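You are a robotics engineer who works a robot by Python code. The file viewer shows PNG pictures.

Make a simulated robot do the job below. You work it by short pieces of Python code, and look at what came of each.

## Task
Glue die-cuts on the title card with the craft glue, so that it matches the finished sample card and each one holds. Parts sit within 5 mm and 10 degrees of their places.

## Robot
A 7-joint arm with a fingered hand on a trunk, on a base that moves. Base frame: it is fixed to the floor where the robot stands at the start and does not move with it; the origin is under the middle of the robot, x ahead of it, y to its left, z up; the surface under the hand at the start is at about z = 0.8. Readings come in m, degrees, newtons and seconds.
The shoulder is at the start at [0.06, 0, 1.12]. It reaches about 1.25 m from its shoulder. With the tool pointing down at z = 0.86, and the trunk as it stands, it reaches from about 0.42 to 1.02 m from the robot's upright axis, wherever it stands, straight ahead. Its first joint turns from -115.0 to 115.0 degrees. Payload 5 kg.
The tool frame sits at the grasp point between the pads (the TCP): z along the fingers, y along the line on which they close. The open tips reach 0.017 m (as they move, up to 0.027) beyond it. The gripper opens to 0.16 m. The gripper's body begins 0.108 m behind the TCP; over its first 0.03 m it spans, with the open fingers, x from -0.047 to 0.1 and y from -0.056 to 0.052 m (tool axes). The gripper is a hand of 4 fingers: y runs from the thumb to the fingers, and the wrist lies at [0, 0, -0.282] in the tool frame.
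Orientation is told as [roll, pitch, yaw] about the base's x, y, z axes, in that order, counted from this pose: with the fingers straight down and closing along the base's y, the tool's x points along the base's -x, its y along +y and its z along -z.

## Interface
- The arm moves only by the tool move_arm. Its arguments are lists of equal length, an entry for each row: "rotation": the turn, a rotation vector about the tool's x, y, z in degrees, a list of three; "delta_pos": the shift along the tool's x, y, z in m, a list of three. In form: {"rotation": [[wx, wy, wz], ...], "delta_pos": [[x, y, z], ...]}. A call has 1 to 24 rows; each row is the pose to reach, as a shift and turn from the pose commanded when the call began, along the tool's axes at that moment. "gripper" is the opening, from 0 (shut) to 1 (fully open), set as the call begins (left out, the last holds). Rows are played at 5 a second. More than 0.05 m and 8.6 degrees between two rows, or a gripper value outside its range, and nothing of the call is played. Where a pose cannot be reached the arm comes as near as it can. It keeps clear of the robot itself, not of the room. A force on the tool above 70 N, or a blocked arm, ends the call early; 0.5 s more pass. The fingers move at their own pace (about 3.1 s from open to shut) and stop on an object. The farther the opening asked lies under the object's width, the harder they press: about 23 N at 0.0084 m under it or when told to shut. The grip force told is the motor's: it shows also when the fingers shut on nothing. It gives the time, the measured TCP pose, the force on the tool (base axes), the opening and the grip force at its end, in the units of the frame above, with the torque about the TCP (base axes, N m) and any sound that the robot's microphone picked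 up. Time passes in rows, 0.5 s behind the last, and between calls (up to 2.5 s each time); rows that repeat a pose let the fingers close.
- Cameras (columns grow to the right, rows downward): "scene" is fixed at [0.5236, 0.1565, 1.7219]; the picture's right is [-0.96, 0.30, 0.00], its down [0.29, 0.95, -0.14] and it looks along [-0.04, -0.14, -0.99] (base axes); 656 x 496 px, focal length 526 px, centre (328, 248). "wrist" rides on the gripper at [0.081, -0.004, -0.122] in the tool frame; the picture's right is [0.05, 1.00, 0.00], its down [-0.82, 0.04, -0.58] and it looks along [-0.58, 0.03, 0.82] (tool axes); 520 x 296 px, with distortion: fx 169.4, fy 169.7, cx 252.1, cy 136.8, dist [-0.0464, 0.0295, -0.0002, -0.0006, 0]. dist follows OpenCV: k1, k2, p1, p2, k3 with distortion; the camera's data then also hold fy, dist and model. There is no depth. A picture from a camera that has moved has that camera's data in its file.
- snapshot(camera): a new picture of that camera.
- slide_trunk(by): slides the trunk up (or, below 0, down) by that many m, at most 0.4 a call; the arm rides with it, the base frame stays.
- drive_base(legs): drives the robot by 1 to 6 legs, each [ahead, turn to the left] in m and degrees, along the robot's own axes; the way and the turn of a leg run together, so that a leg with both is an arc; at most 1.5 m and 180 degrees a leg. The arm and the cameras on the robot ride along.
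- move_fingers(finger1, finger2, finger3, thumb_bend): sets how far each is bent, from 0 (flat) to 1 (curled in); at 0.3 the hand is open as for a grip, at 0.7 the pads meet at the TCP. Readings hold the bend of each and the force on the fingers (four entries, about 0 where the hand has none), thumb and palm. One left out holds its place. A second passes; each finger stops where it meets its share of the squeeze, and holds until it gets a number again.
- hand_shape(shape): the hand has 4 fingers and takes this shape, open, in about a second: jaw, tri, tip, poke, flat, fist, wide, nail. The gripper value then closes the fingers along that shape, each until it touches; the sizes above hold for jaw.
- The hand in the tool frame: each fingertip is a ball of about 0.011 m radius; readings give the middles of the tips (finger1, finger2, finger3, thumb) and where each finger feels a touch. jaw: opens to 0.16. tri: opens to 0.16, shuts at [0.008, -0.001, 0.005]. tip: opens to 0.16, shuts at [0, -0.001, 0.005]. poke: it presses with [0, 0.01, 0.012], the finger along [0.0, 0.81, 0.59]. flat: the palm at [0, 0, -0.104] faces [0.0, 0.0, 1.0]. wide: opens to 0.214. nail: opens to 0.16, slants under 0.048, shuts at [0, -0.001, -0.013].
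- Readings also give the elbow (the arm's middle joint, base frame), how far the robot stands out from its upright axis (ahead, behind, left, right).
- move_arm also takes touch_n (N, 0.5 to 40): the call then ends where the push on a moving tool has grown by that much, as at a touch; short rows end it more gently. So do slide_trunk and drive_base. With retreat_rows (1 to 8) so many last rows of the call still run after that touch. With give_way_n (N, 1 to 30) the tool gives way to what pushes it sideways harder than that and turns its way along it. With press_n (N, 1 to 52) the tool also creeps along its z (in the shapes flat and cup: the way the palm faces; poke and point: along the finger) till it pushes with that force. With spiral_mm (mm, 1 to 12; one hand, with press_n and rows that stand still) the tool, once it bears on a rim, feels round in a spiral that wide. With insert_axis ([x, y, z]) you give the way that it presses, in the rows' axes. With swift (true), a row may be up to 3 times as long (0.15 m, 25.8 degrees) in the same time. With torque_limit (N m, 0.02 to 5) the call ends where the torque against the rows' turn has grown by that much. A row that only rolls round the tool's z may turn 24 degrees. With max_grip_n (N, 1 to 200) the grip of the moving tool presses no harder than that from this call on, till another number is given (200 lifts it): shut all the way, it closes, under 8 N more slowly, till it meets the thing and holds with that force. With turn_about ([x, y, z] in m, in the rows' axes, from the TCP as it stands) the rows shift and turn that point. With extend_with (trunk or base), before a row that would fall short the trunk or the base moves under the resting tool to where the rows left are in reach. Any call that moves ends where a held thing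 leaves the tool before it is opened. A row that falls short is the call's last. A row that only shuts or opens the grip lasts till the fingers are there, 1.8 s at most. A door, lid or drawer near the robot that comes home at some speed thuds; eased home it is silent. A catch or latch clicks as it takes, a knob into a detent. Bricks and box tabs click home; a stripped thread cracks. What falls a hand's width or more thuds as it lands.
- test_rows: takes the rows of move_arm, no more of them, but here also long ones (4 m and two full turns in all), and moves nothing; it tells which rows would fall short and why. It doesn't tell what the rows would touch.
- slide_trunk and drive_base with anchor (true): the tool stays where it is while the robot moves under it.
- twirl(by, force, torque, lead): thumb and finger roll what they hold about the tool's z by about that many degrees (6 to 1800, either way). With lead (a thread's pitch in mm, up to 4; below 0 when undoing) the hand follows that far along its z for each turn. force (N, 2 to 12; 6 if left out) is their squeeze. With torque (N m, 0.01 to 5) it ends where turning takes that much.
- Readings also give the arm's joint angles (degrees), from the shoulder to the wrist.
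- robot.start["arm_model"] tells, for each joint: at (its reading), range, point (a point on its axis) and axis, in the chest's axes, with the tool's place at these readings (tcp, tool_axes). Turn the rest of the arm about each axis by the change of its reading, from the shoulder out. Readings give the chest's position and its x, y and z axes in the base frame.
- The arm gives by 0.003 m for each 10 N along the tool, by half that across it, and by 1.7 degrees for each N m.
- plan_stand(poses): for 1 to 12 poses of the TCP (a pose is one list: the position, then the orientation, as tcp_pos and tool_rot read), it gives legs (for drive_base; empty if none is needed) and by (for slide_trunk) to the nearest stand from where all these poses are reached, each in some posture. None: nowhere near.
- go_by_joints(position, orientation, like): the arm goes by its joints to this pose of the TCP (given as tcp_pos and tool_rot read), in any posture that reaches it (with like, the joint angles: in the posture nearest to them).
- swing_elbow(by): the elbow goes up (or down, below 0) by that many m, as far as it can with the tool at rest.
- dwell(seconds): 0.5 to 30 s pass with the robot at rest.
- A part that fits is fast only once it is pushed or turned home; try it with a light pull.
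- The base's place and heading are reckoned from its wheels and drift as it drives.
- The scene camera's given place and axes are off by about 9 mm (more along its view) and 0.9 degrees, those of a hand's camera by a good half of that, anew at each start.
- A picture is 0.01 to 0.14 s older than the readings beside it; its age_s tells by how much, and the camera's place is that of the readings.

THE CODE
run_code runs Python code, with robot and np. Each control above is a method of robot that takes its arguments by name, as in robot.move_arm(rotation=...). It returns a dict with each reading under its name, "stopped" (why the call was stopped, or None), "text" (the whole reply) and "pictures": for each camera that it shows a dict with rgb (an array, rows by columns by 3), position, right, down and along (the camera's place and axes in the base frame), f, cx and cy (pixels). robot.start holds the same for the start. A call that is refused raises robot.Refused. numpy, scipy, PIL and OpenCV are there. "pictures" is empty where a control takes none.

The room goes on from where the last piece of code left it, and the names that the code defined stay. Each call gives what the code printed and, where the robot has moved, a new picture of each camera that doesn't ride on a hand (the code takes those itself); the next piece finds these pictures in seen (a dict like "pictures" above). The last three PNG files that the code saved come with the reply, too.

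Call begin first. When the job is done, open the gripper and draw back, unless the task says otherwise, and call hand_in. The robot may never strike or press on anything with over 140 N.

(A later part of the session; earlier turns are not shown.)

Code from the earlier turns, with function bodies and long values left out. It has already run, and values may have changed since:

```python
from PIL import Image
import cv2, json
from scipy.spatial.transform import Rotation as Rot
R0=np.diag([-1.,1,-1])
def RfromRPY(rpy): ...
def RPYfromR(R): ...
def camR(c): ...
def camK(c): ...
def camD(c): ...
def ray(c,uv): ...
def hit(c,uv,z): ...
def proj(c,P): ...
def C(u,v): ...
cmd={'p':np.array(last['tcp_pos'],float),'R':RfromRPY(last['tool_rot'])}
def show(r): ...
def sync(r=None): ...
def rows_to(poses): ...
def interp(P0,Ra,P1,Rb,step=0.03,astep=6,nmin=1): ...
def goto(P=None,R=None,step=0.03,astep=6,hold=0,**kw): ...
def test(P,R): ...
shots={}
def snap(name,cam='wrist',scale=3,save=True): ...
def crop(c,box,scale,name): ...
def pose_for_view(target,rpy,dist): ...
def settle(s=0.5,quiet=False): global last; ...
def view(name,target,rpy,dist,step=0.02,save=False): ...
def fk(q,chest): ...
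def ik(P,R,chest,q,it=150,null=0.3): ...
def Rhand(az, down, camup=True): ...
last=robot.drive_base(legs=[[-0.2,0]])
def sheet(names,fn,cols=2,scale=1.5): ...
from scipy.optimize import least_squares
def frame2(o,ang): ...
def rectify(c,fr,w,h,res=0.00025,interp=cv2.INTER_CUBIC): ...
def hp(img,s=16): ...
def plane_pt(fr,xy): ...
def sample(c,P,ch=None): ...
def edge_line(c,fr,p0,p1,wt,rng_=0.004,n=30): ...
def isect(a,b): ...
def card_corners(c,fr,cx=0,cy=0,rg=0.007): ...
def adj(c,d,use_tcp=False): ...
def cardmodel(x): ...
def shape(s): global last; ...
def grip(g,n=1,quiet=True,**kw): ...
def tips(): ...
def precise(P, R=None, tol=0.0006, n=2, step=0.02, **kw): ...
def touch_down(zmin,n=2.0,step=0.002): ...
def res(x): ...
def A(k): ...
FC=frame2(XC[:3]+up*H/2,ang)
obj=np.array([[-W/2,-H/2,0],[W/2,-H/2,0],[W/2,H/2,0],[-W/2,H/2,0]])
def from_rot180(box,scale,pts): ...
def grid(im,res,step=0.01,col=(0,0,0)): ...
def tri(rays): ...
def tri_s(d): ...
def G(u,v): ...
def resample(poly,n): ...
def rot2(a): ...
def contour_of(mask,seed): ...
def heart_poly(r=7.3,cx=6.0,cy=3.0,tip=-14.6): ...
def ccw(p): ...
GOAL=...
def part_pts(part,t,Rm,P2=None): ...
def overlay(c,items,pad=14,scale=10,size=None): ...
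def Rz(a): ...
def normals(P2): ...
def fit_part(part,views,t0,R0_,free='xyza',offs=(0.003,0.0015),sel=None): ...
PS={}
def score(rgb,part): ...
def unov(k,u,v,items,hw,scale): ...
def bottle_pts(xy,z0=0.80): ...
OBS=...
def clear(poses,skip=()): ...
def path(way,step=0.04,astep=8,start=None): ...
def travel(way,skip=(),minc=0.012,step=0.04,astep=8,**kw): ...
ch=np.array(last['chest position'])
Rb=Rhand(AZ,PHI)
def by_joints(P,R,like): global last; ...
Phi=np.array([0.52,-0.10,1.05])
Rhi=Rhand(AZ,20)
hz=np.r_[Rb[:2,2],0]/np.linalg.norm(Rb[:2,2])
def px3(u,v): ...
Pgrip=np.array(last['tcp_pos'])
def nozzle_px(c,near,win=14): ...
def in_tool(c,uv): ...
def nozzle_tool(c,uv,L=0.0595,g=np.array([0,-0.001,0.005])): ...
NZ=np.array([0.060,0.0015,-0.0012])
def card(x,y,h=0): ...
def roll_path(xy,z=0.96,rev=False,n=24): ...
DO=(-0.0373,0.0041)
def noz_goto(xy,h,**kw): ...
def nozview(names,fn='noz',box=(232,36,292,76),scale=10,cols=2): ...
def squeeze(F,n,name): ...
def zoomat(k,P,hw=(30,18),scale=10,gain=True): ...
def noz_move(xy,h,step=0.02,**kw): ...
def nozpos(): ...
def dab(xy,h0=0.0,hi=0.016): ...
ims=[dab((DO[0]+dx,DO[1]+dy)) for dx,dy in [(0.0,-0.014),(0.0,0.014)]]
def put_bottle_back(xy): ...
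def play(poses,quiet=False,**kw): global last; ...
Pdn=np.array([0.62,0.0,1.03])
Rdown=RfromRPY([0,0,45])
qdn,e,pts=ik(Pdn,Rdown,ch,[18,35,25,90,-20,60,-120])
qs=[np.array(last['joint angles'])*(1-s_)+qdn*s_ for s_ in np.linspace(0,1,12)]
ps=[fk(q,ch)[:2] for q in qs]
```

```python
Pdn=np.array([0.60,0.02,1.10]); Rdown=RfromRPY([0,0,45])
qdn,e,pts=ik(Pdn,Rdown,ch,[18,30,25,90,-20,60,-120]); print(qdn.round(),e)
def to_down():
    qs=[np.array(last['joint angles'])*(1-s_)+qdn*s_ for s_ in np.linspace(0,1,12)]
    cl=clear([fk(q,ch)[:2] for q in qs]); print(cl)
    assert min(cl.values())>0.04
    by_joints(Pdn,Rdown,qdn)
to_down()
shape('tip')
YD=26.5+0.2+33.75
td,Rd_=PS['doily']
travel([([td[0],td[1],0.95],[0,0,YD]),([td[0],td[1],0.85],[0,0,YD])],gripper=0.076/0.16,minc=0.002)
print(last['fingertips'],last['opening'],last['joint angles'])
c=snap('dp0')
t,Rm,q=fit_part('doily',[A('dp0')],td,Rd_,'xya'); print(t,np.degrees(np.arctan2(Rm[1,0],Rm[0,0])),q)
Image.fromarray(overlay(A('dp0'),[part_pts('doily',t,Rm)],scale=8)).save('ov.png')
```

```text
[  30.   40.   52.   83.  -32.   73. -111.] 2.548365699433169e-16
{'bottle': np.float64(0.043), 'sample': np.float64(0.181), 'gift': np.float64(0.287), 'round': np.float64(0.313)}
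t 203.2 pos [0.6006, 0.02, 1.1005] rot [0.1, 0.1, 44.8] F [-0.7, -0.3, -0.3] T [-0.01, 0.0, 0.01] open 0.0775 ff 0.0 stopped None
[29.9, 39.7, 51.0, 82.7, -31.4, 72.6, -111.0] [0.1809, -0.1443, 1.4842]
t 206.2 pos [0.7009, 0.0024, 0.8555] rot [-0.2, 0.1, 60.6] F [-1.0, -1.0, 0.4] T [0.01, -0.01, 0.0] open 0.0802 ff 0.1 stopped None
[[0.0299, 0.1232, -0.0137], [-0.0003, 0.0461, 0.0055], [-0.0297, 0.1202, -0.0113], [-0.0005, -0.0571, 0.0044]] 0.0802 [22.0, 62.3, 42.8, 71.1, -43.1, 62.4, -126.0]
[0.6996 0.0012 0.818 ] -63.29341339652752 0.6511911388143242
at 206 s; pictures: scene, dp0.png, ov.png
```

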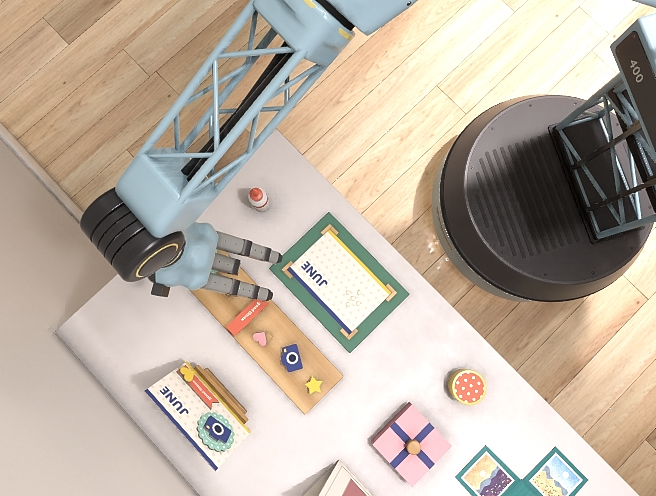

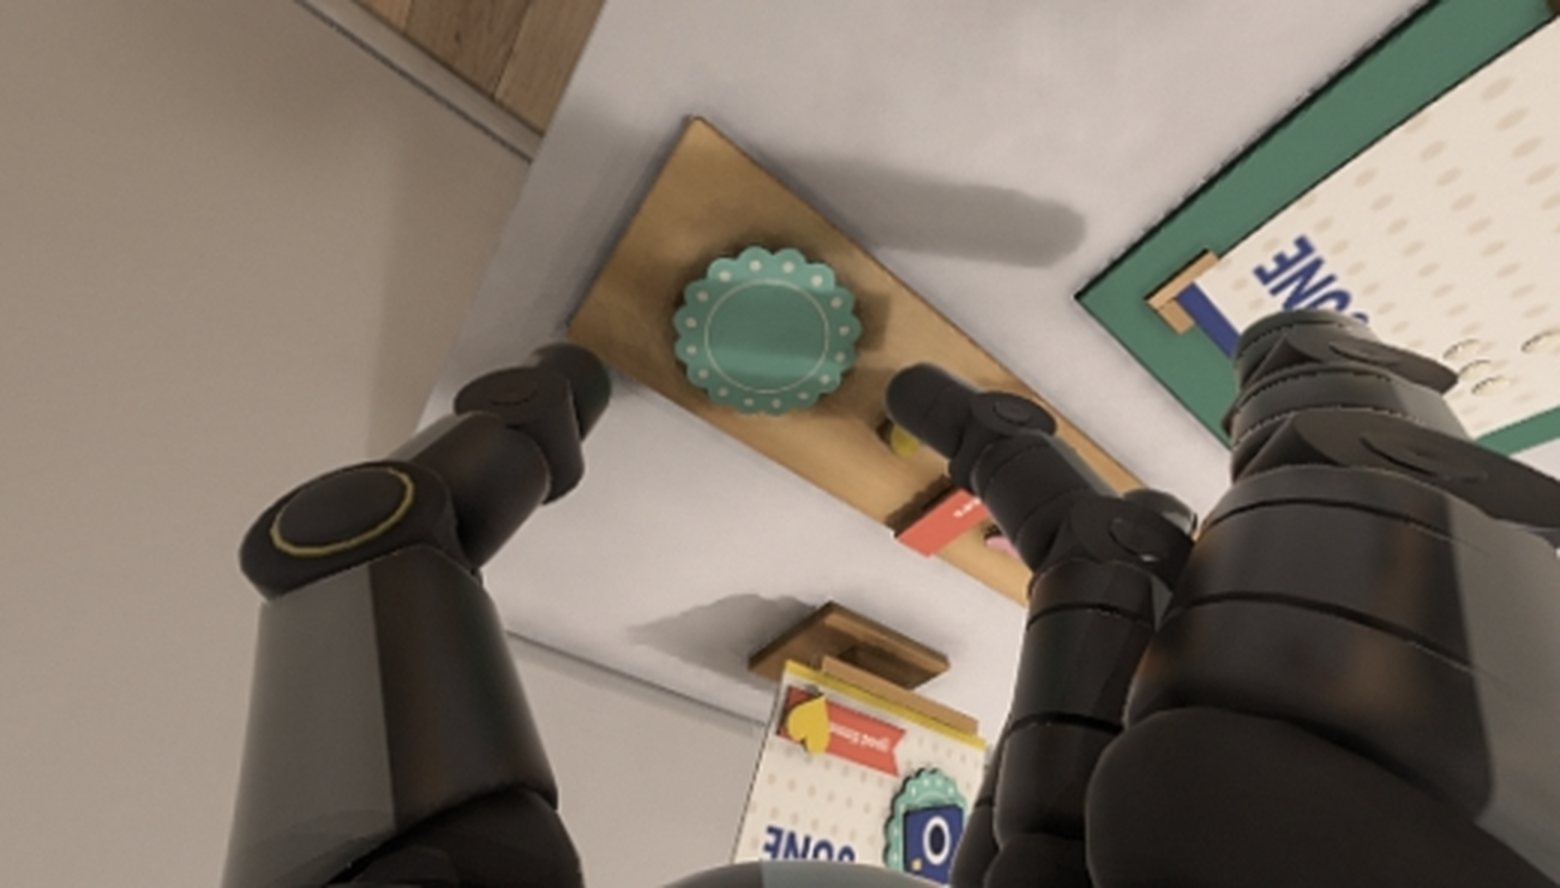

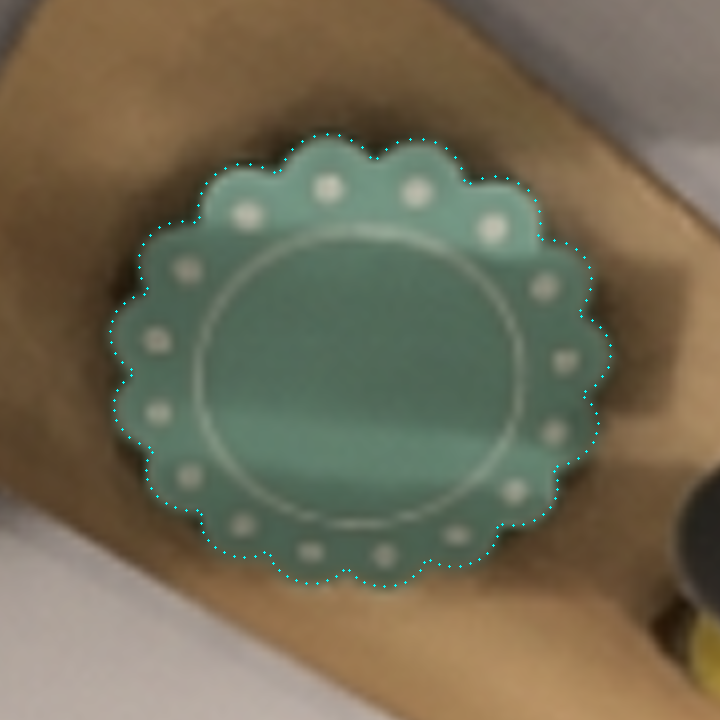

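```python
td=(td+t)/2
RD=RfromRPY([0,0,YD])
sync(); goto([td[0],td[1],0.842],RD,quiet=True); print(last['fingertips'],last['opening'])
assert abs(last['fingertips'][1][1]+last['fingertips'][3][1]+0.002)<0.004
precise([td[0],td[1],0.8265],RD,n=1,step=0.008,tol=0.0009)
snap('dp1',save=False)
grip(0.0,4,quiet=False,max_grip_n=4); print(last['fingertips'],last.get('touch'),last['finger forces'])
snap('dp2',save=False)
goto(cmd['p']+[0,0,0.03],step=0.008); print(last['fingertips'],last.get('touch'),last['finger forces'])
c=snap('dp3')
def inhand(part,k,t0,R0_,free='xyza',**kw):
    c=A(k); t,Rm,q=fit_part(part,[c],c['tcp']+c['R']@t0,c['R']@R0_,free,**kw)
    Image.fromarray(overlay(c,[part_pts(part,t,Rm)],scale=8)).save('ov.png')
    return c['R'].T@(t-c['tcp']),c['R'].T@Rm,q
th_,Rh_,q=inhand('doily','dp3',np.array([0,0,0.0085]),RD.T@Rd_,'xyzapq'); print(th_,Rh_,q)
```

```text
[[0.0299, 0.1232, -0.0137], [0.0007, 0.0471, 0.0065], [-0.0297, 0.1226, -0.0116], [0.0006, -0.0514, 0.0038]] 0.0747
t 208.4 pos [0.6982, 0.0005, 0.8255] rot [0.2, 0.2, 60.8] F [-1.5, -3.1, 9.7] T [0.14, 0.45, 0.17] open 0.0754 ff 0.1 stopped None
t 209.7 pos [0.6993, 0.0012, 0.8259] rot [-0.1, 0.0, 60.7] F [-0.9, -0.9, 10.8] T [-0.01, 0.02, 0.01] open 0.0642 ff 0.0 stopped None
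[[0.0291, 0.1242, -0.0148], [-0.0001, 0.0453, 0.0062], [-0.0303, 0.1196, -0.0113], [0.0002, -0.0422, 0.0037]] [None, [-0.0002, 0.0461, 0.0182], None, [0.0008, -0.049, 0.0175]] [0.1, 5.3, 0.0, 0.0, 4.7, 0.1]
t 211.3 pos [0.6977, 0.002, 0.8512] rot [-0.2, 0.1, 60.7] F [0.7, -0.1, -0.2] T [0.06, 0.04, 0.04] open 0.0579 ff 4.0 stopped None
[[0.0298, 0.107, -0.0022], [0.0004, 0.0432, 0.0057], [-0.0295, 0.1078, -0.0035], [0.0003, -0.0378, 0.004]] [None, [0.0001, 0.0351, 0.0079], None, [0.0005, -0.0284, 0.0079]] [0.1, 3.5, 0.0, 0.0, 3.4, 0.1]
[0.0016 0.0038 0.0078] [[ 0.5522 -0.8336 -0.0136]
 [-0.8336 -0.5523  0.002 ]
 [-0.0091  0.0102 -0.9999]] 0.609892394137189
at 211 s; pictures: scene, dp3.png, ov.png
```

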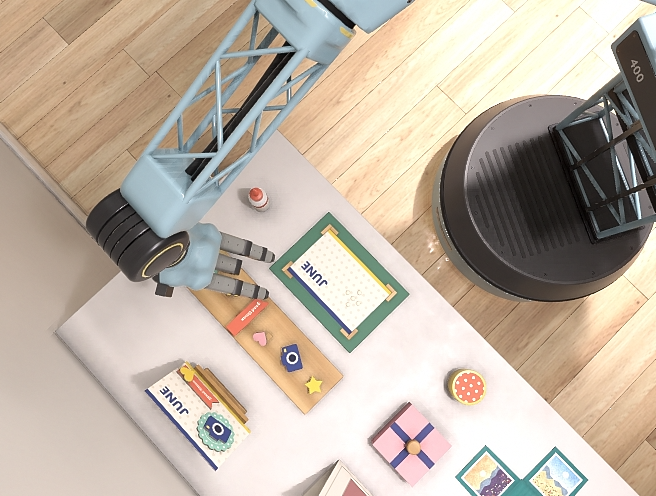

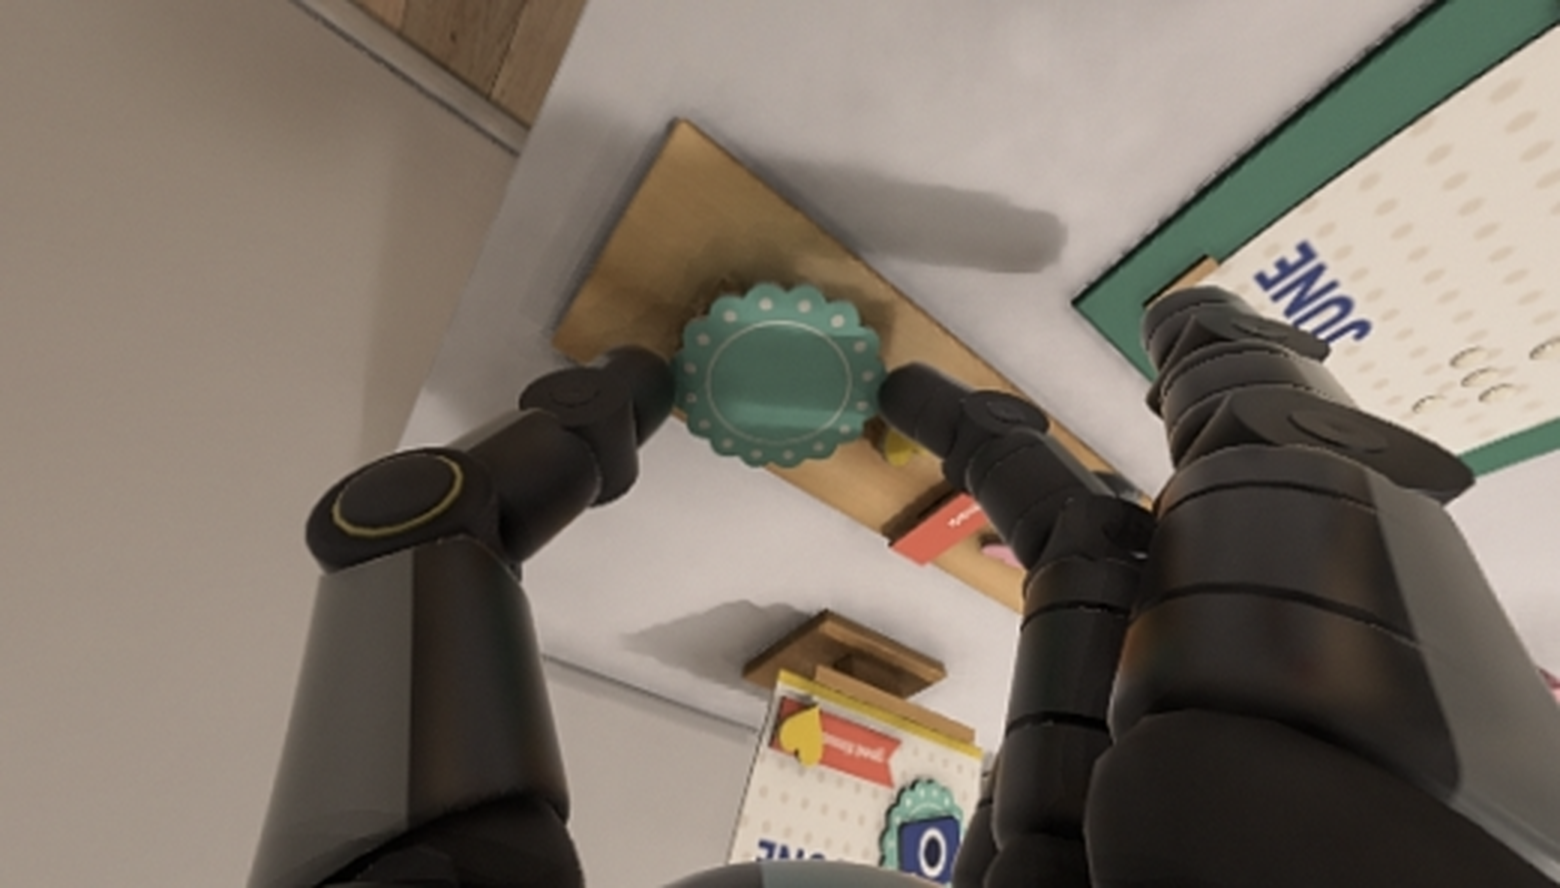

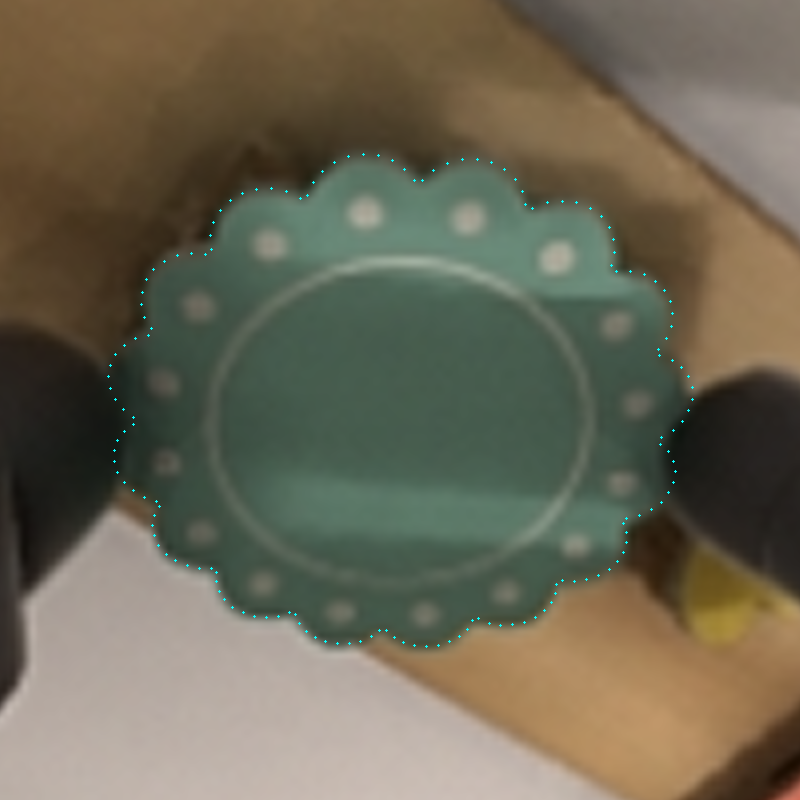

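```python
RCARD=np.array([FC[1],FC[2],[0,0,1]]).T
def goal_pose(part):
    x,y,a,l=GOAL[part]; return card(x,y,0.003*l),RCARD@Rz(a)
def hand_for(part,th,Rh,z):
    tg,Rg=goal_pose(part)
    # yaw only: keep the fingers straight down
    best=min(np.arange(-180,180,0.1),key=lambda y:Rot.from_matrix((Rz(y)@R0@Rh).T@Rg).magnitude())
    R=RfromRPY([0,0,best]); P=tg-R@th; P[2]=z
    return P,R,best
def card_view(k,h=0,parts=(),extra=(),fn='rect',res=0.00016):
    c=A(k) if isinstance(k,str) else k
    im=rectify(c,(FC[0]+[0,0,h],)+FC[1:],0.18,0.125,res=res)[0]; ny,nx=im.shape[:2]
    def dots(P,col):
        q=(P-FC[0])@RCARD
        for x,y,_ in q: cv2.circle(im,(int(round((nx-1)/2+x/res)),int(round((ny-1)/2-y/res))),1,col,-1)
    dots(plane_pt(FC,resample(obj[:,:2],200)),(255,0,255))
    for p_ in parts: dots(part_pts(p_,*goal_pose(p_)),(0,255,255))
    for P in extra: dots(P,(255,0,0))
    if fn: Image.fromarray(im).save(fn+'.png')
    return im
P,R,yw=hand_for('doily',th_,Rh_,0.833); print(P,yw)
travel([([td[0],td[1],0.93],None),([0.62,0.07,0.93],R),([P[0],P[1],0.87],R),(P+[0,0,0.008],R)],minc=0.002,quiet=True)
sync(); precise(P,R,n=1,tol=0.001); print(last['fingertips'],last.get('touch'))
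c=snap('dq0')
th2,Rh2,q=inhand('doily','dq0',th_,Rh_,'xya'); print(th2,q)
c=A('dq0'); card_view('dq0',0,['doily'],[part_pts('doily',c['tcp']+c['R']@th2,c['R']@Rh2)]);
```

```text
[0.4783 0.133  0.833 ] 59.99999999998636
t 215.1 pos [0.4791, 0.1326, 0.8348] rot [0.0, 0.1, 60.0] F [0.4, -0.5, -0.1] T [-0.02, 0.01, -0.04] open 0.0579 ff 4.5 stopped None
[[0.03, 0.1057, -0.0006], [0.0004, 0.0432, 0.0057], [-0.0306, 0.1046, -0.0011], [0.0003, -0.0378, 0.004]] [None, [0.0, 0.0348, 0.0082], None, [-0.0005, -0.0287, 0.0074]]
[0.0017 0.0038 0.0078] 0.36622511656685475
at 215 s; pictures: scene, dq0.png, ov.png, rect.png
```

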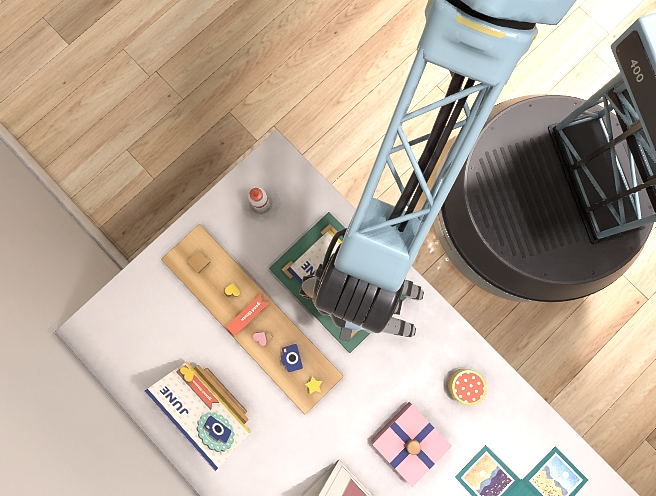

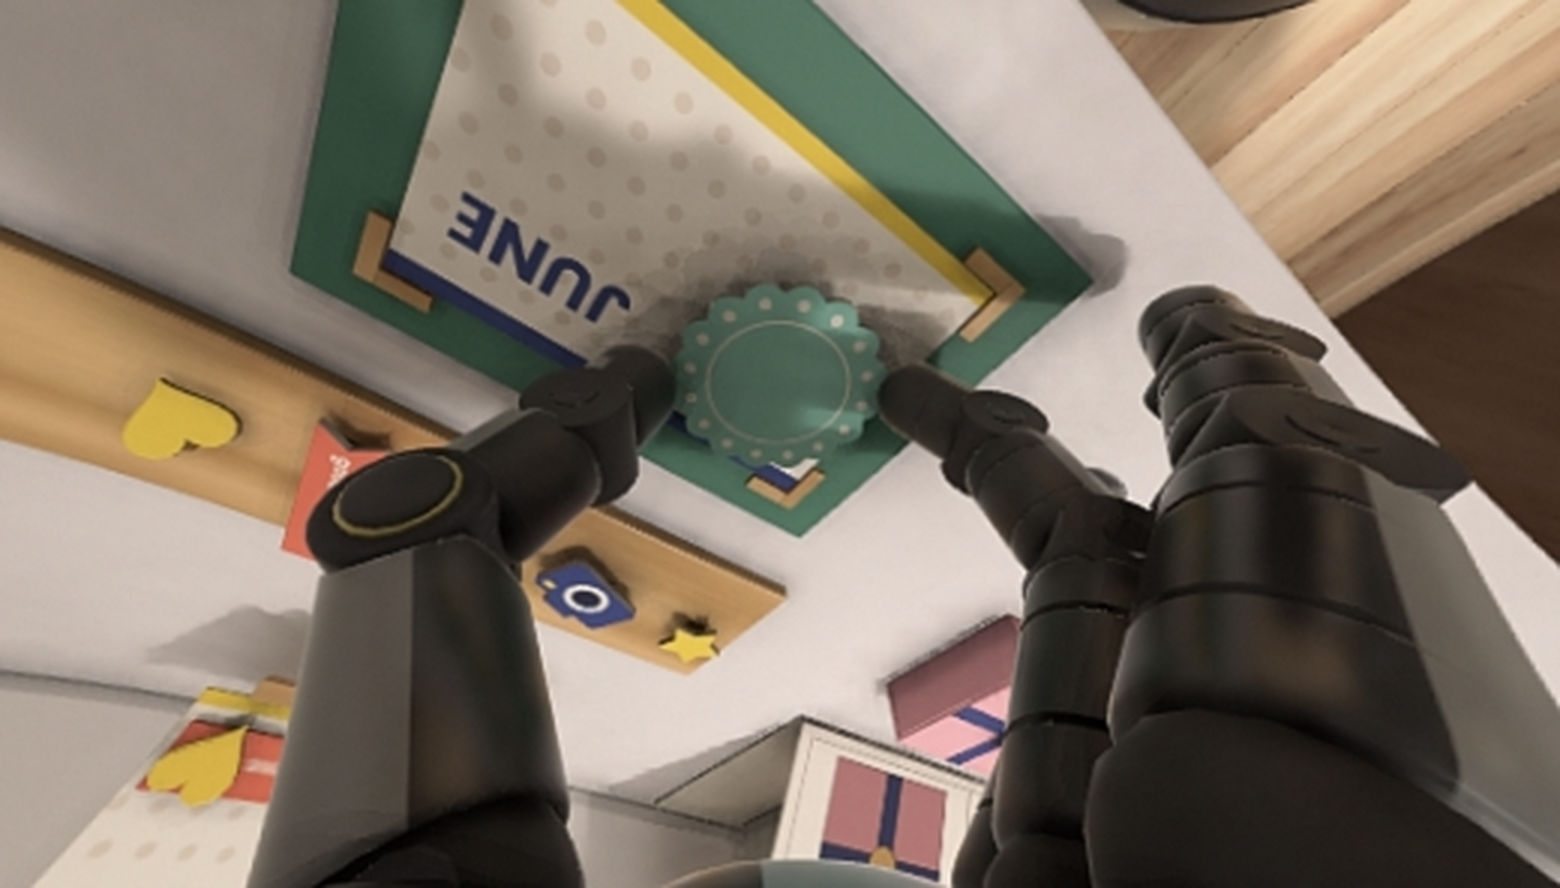

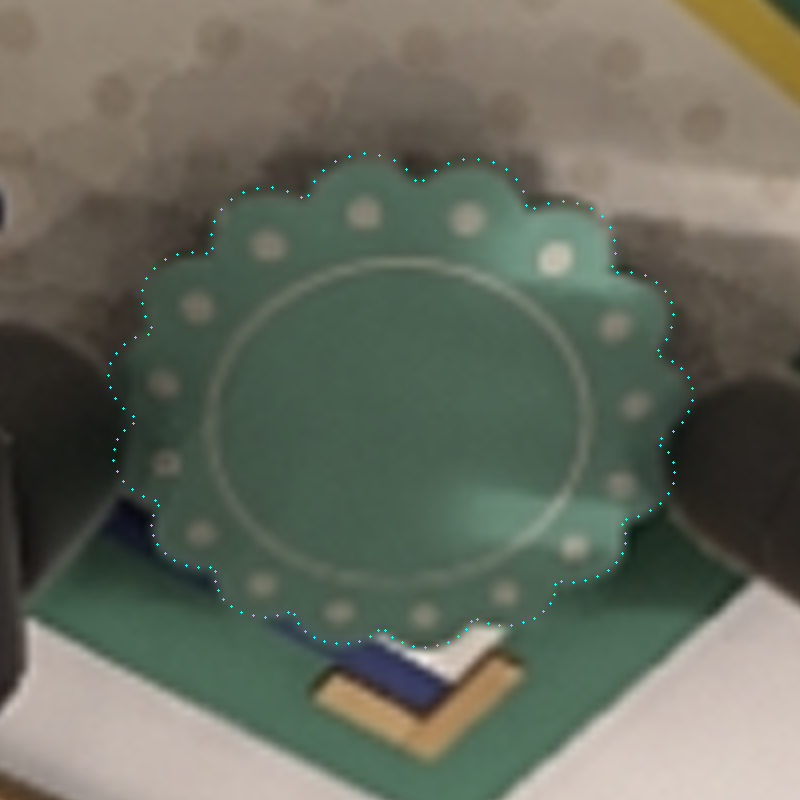

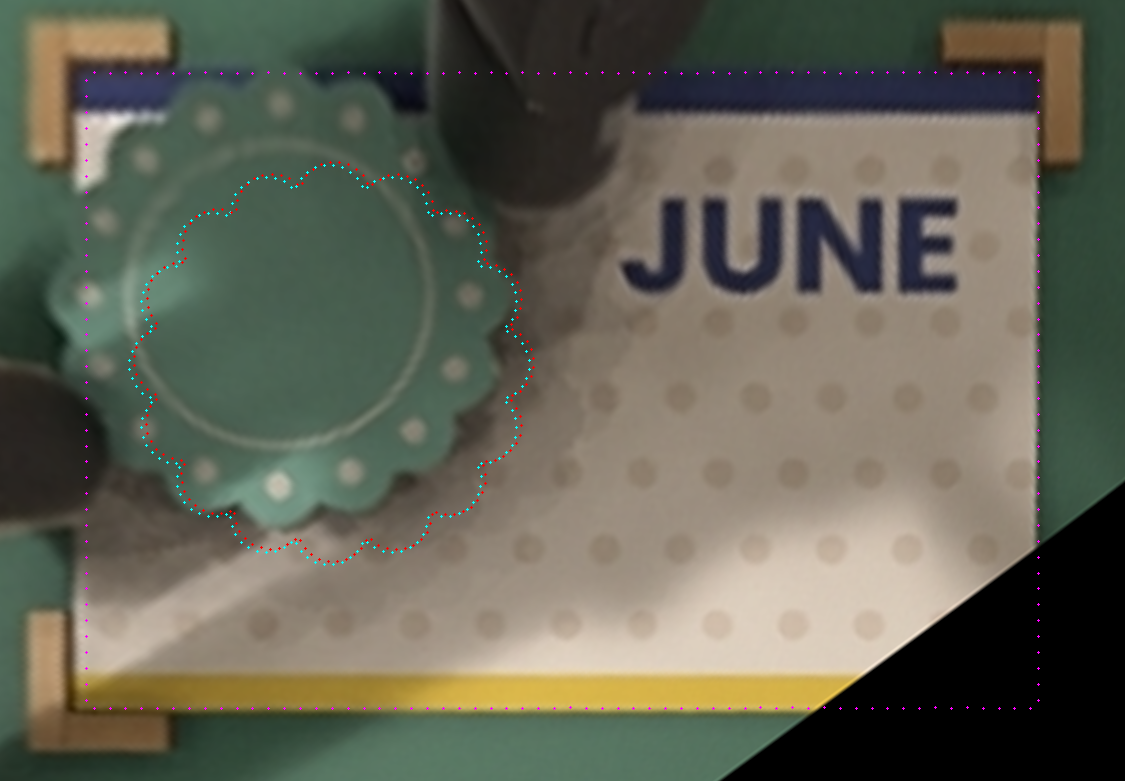

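```python
DOTS=np.array([(-0.0702+0.012*i+(0.006 if j%2 else 0),0.0348-0.012*j) for j in range(7) for i in range(12)])
def dot_obs(c,fr=None):
    fr=fr or FC; res=0.00025; im,_,uv=rectify(c,fr,0.17,0.12,res=res); ny,nx=im.shape[:2]
    a=im.astype(np.float32)+5; g=np.log(a[...,2])
    d=cv2.GaussianBlur(g,(0,0),5)-cv2.GaussianBlur(g,(0,0),11)
    out=[]
    for x,y in DOTS:
        u,v=int(round((nx-1)/2+x/res)),int(round((ny-1)/2-y/res)); w=14
        pa=a[v-w-6:v+w+7,u-w-6:u+w+7]; q=uv[v,u]
        if not(4<q[0]<515 and 4<q[1]<291): continue
        rg=pa[...,0]/pa[...,1]; rb=pa[...,0]/pa[...,2]
        if pa.min()<55 or rg.min()<1.0 or rg.max()>1.22 or rb.min()<1.05 or rb.max()>1.55: continue
        s=d[v-w:v+w+1,u-w:u+w+1]; i,j=np.unravel_index(np.argmin(s),s.shape)
        if min(i,j)==0 or max(i,j)==2*w or not(-0.1<s[i,j]<-0.015): continue
        out.append((x,y,(u-w+j-(nx-1)/2)*res,((ny-1)/2-(v-w+i))*res))
    return np.array(out)
def card_fix(k):
    # the camera pose, shifted so that the card's dots fall on their model places
    c=dict(A(k)); tot=np.zeros(3)
    for it in range(2):
        o=dot_obs(c); uv=proj(c,plane_pt(FC,o[:,2:]))
        def f(x):
            c2=dict(c); c2['position']=c['position']+x
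            return ((hit(c2,uv,FC[0][2])-plane_pt(FC,o[:,:2]))[:,:2]).ravel()*1000
        s=least_squares(f,np.zeros(3),loss='soft_l1',f_scale=0.3,x_scale=0.001)
        c['position']=c['position']+s.x; tot+=s.x
    c['tcp']=c['tcp']+tot
    print('card_fix',len(o),'dots, shift',(tot*1000).round(1),'median res',np.median(np.abs(s.fun)).round(2))
    return c
for k in ['k2','t1']: card_fix(k)
c=card_fix('dq0')
tn=c['tcp']+c['R']@th2; tg,Rg=goal_pose('doily'); dxy=(tg-tn)*[1,1,0]; print('trim',dxy*1000,'true z',c['tcp'][2])
card_view(c,0,['doily'],[part_pts('doily',tn,c['R']@Rh2)])
assert np.linalg.norm(dxy)<0.004
goto(cmd['p']+dxy+[0,0,0.8255-c['tcp'][2]],step=0.003); 
snap('dq1',save=False)
grip(0.078/0.16,3,quiet=False); print(last['fingertips'],last.get('touch'),last.get('sound'))
snap('dq2',save=False)
goto(cmd['p']+[0,0,0.025],step=0.013)
snap('dq3')
def measure(part,k,fn='rect'):
    c=card_fix(k); tg,Rg=goal_pose(part)
    t,Rm,q=fit_part(part,[c],tg,Rg,'xya')
    e=RCARD.T@(t-tg)*1000; ea=np.degrees(Rot.from_matrix(Rg.T@Rm).as_rotvec()[2])
    print(part,'error mm',e[:2].round(1),'deg',round(ea,1),'q',round(q,2))
    card_view(c,0.003*GOAL[part][3],[part],[part_pts(part,t,Rm)],fn=fn)
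    return t,Rm
measure('doily','dq3');
```

```text
card_fix 70 dots, shift [-0.2  0.1 -1. ] median res 0.11
card_fix 35 dots, shift [-0.4  0.2  0.1] median res 0.25
card_fix 28 dots, shift [ 0.8 -0.7 -1. ] median res 0.12
trim [-1.5324  1.1938 -0.    ] true z 0.8338265355161818
t 216.1 pos [0.4772, 0.1333, 0.8267] rot [0.0, 0.1, 60.0] F [-0.6, -0.9, -0.2] T [0.05, 0.02, 0.02] open 0.0579 ff 4.1 stopped None
t 218.1 pos [0.4774, 0.1331, 0.8265] rot [0.0, 0.1, 60.0] F [-0.7, 0.8, -0.6] T [0.0, 0.01, -0.02] open 0.0782 ff 0.1 stopped None
[[0.03, 0.125, -0.0152], [0.0, 0.0502, 0.0062], [-0.029, 0.1222, -0.0122], [0.0003, -0.0514, 0.0043]] None None
t 219.0 pos [0.4772, 0.1316, 0.8503] rot [-0.1, 0.0, 60.0] F [0.0, -0.4, 0.2] T [0.02, 0.01, -0.06] open 0.0782 ff 0.0 stopped None
card_fix 34 dots, shift [ 0.4 -0.  -0.1] median res 0.16
doily error mm [0.6 1. ] deg -0.1 q 0.53
at 219 s; pictures: scene, dq3.png, rect.png
```

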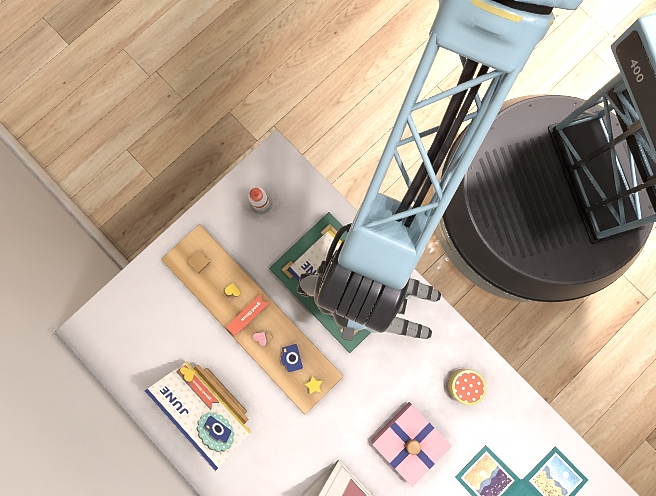

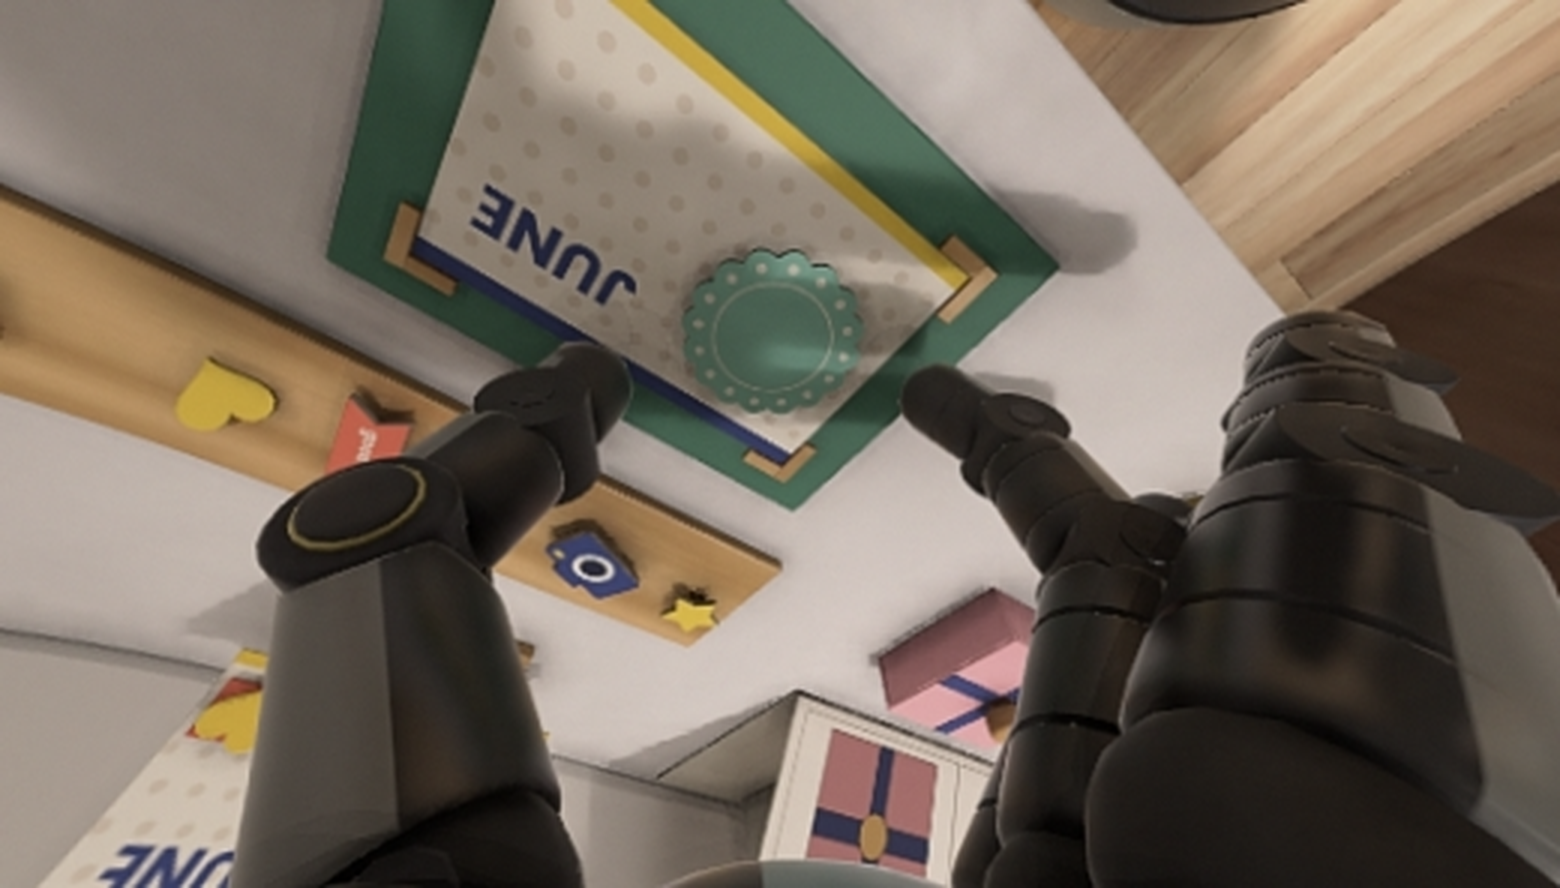

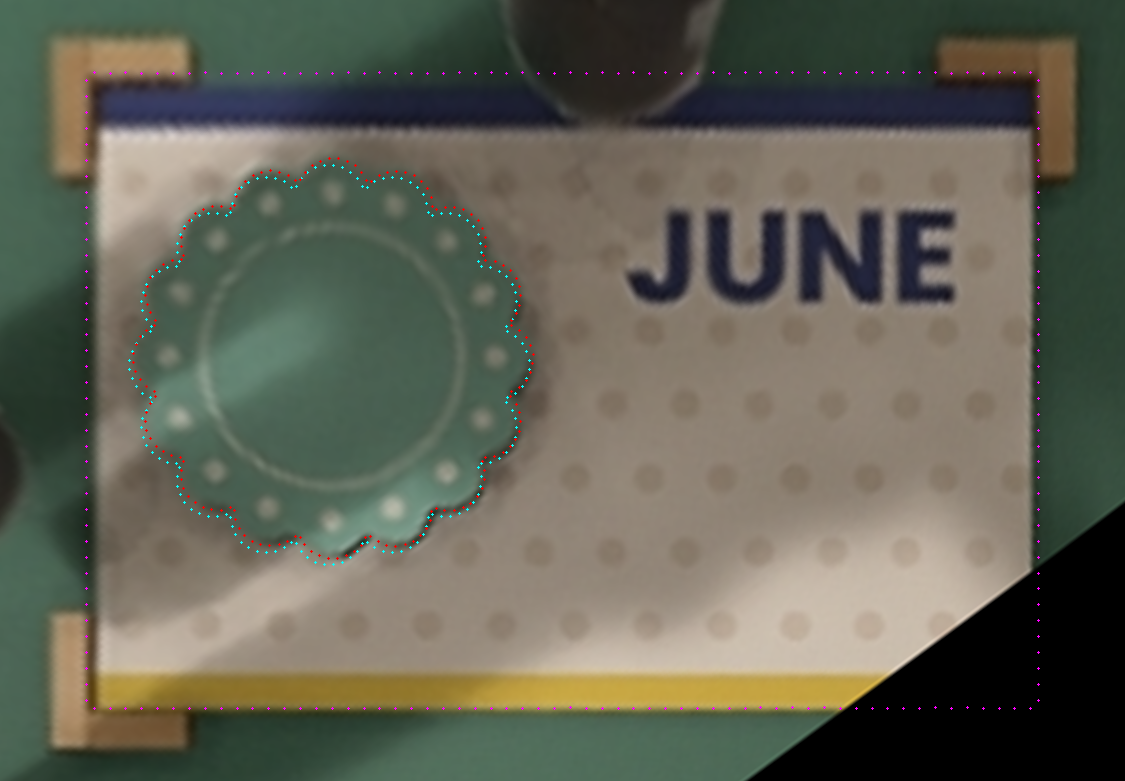

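```python
def press(P,top,F=10,rows=24,lift=0.03,R=None,tipz=0.018):
    R=cmd['R'] if R is None else R
    goto([P[0],P[1],top+tipz+0.004],R,step=0.012,quiet=True)
    r=play([(cmd['p'].copy(),R)]*rows,press_n=F,quiet=True); show(r); print(r.get('mean force'),r.get('touch'),r['finger forces'],r.get('sound'))
    snap('press',save=False)
    goto(cmd['p']+[0,0,lift],step=0.012,quiet=True)
tg,_=goal_pose('doily')
goto([tg[0],tg[1],0.845],gripper=0.005/0.16,hold=6,quiet=True); print(last['fingertips'])
press(tg,0.809)
print(last['t'])
goto(cmd['p']+[0,0,0.01],gripper=0.08/0.16,hold=6,quiet=True)
snap('dq4'); measure('doily','dq4');
```

```text
[[0.0298, 0.1247, -0.014], [0.0002, 0.0126, 0.0046], [-0.0299, 0.1202, -0.0114], [-0.0006, -0.0156, 0.0032]]
t 227.0 pos [0.4748, 0.1313, 0.8288] rot [-0.3, 0.1, 60.0] F [-2.6, -0.1, 8.6] T [-0.06, -0.09, -0.03] open 0.0047 ff 0.1 stopped None
[-0.87, -1.25, 9.39] [None, None, None, [-0.0002, -0.0171, 0.0192]] [0.0, 0.0, 0.0, 0.0, 8.5, 0.0] None
228.1
card_fix 36 dots, shift [-0.2 -0.5  0.4] median res 0.13
doily error mm [0.5 0.8] deg -0.1 q 0.51
at 230 s; pictures: scene, dq4.png, rect.png
```

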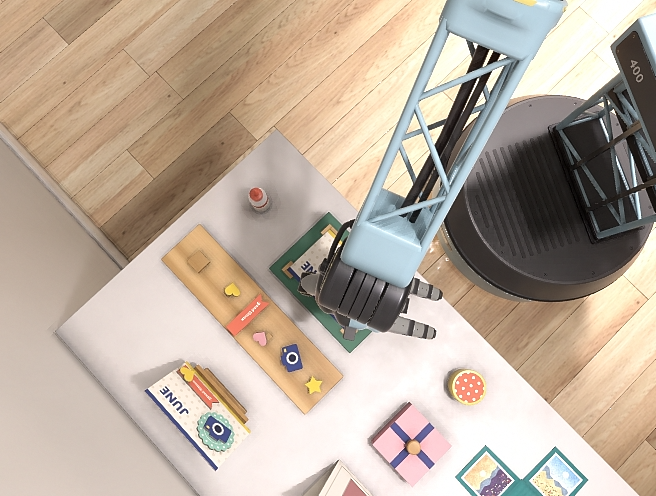

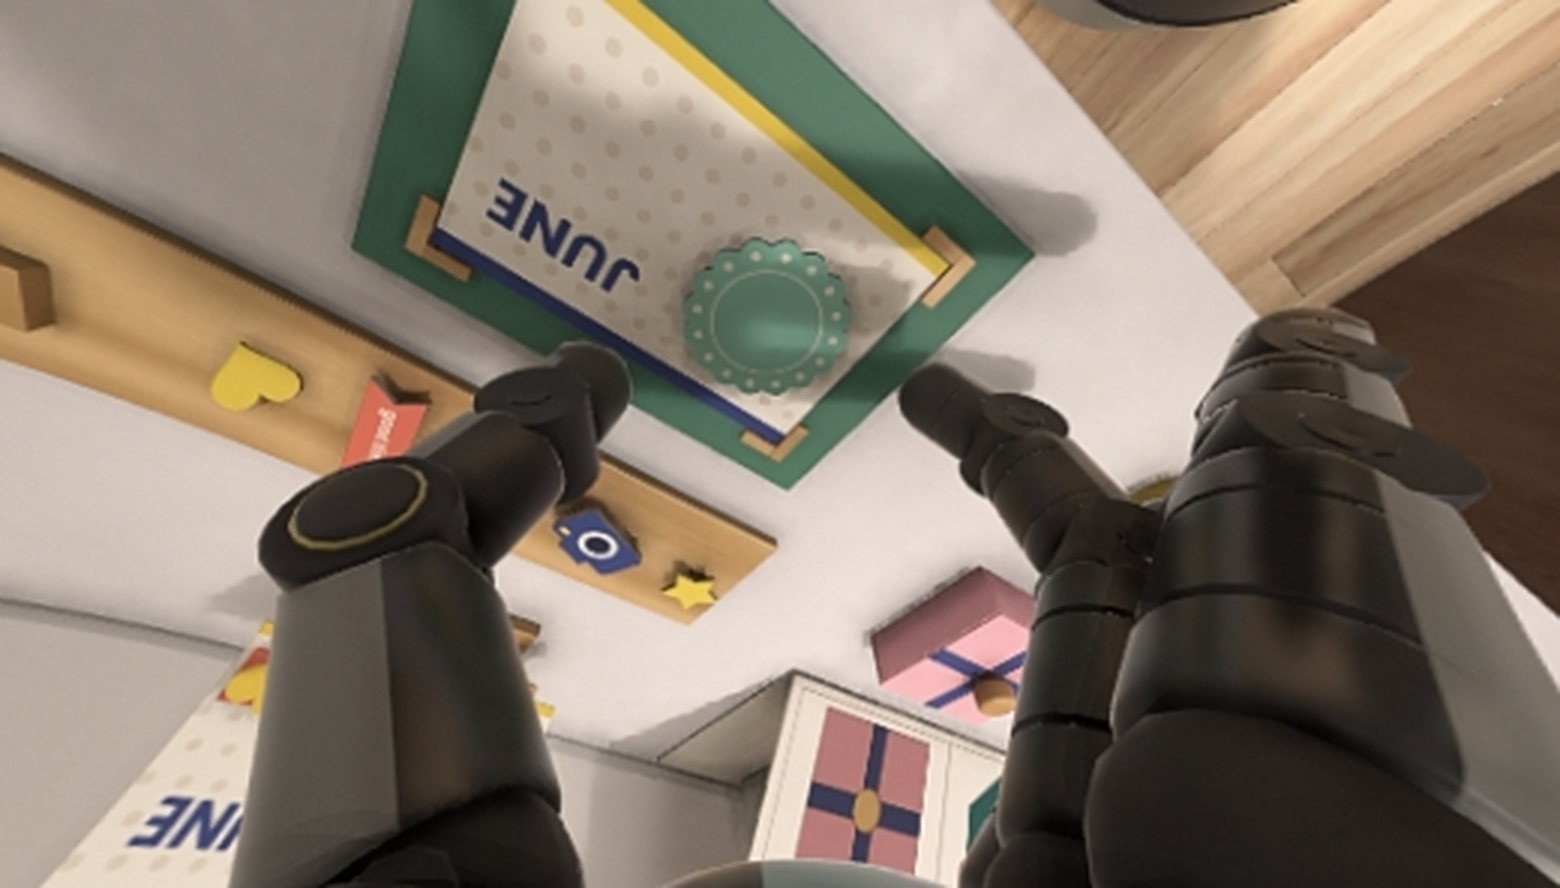

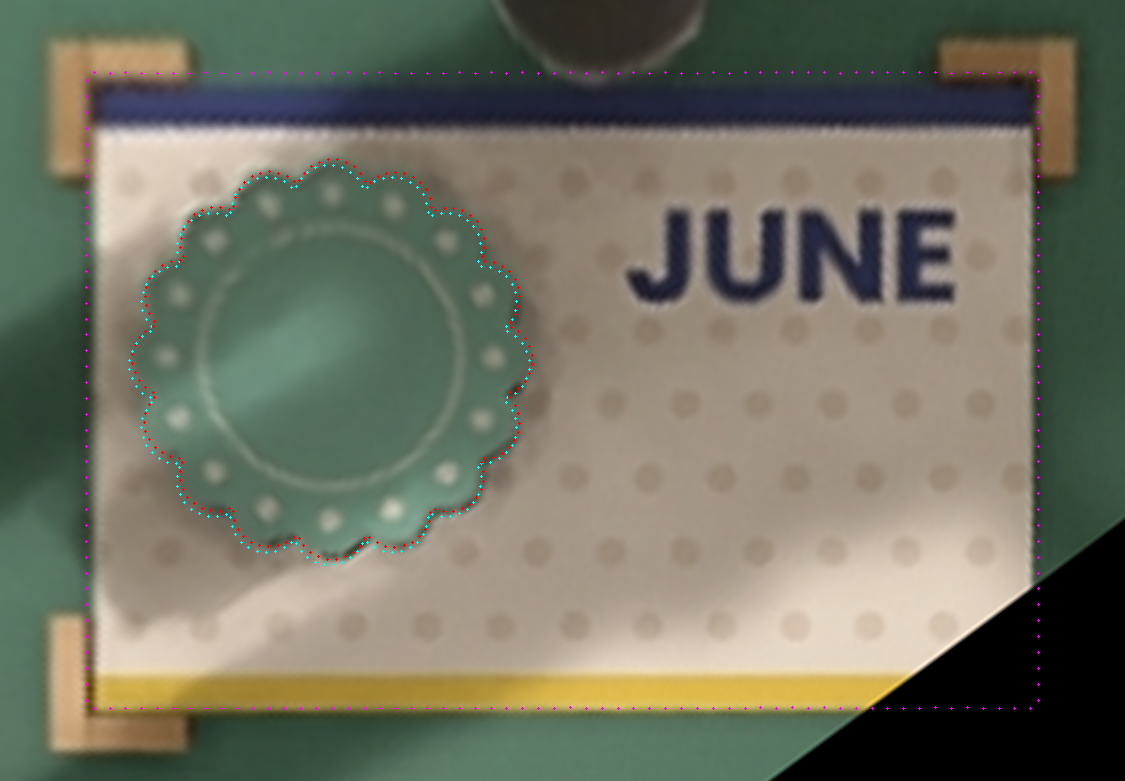

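```python
THUMB=np.array([0,-0.0165,0.019])
def thumb_press(pt,top,F=10,rows=24,reps=1,lift=0.012):
    R=cmd['R']; P=np.array(pt)-R@THUMB; P[2]=top+0.019+0.010
    goto(P,R,step=0.012,quiet=True); sync()
    goto([P[0],P[1],top+0.019+0.003],R,quiet=True)
    for i in range(reps):
        r=play([(cmd['p'].copy(),R)]*rows,press_n=F,quiet=True)
    tt=[(RCARD.T@(np.array(r['tcp_pos'])+R@np.array(t_)-FC[0])*1000).round(1) for t_ in (r.get('touch') or []) if t_]
    print(r['t'],'z',r['tcp_pos'][2],r.get('mean force'),tt,r['finger forces'],r.get('sound'),r['stopped'])
    snap('press',save=False)
    goto(cmd['p']+[0,0,lift],step=0.012,quiet=True)
sync(); goto([tg[0],tg[1],0.845],gripper=0.005/0.16,hold=6,quiet=True)
thumb_press(tg,0.809,reps=2)
thumb_press(tg+cmd['R'][:,1]*0.012,0.809,rows=15)
Image.fromarray(shots['press']['rgb']).resize((1560,888),Image.LANCZOS).save('press.png')
```

```text
243.0 z 0.828 [-1.19, 0.81, 10.0] [array([-36.9,   3.6,   3.1])] [0.1, 0.1, 0.1, 0.0, 10.6, 0.1] None None
248.4 z 0.8272 [0.15, -0.28, 9.32] [array([-45.9,   1. ,   2.5])] [0.0, 0.1, 0.0, 0.1, 9.5, 0.0] None None
at 249 s; pictures: scene, press.png
```

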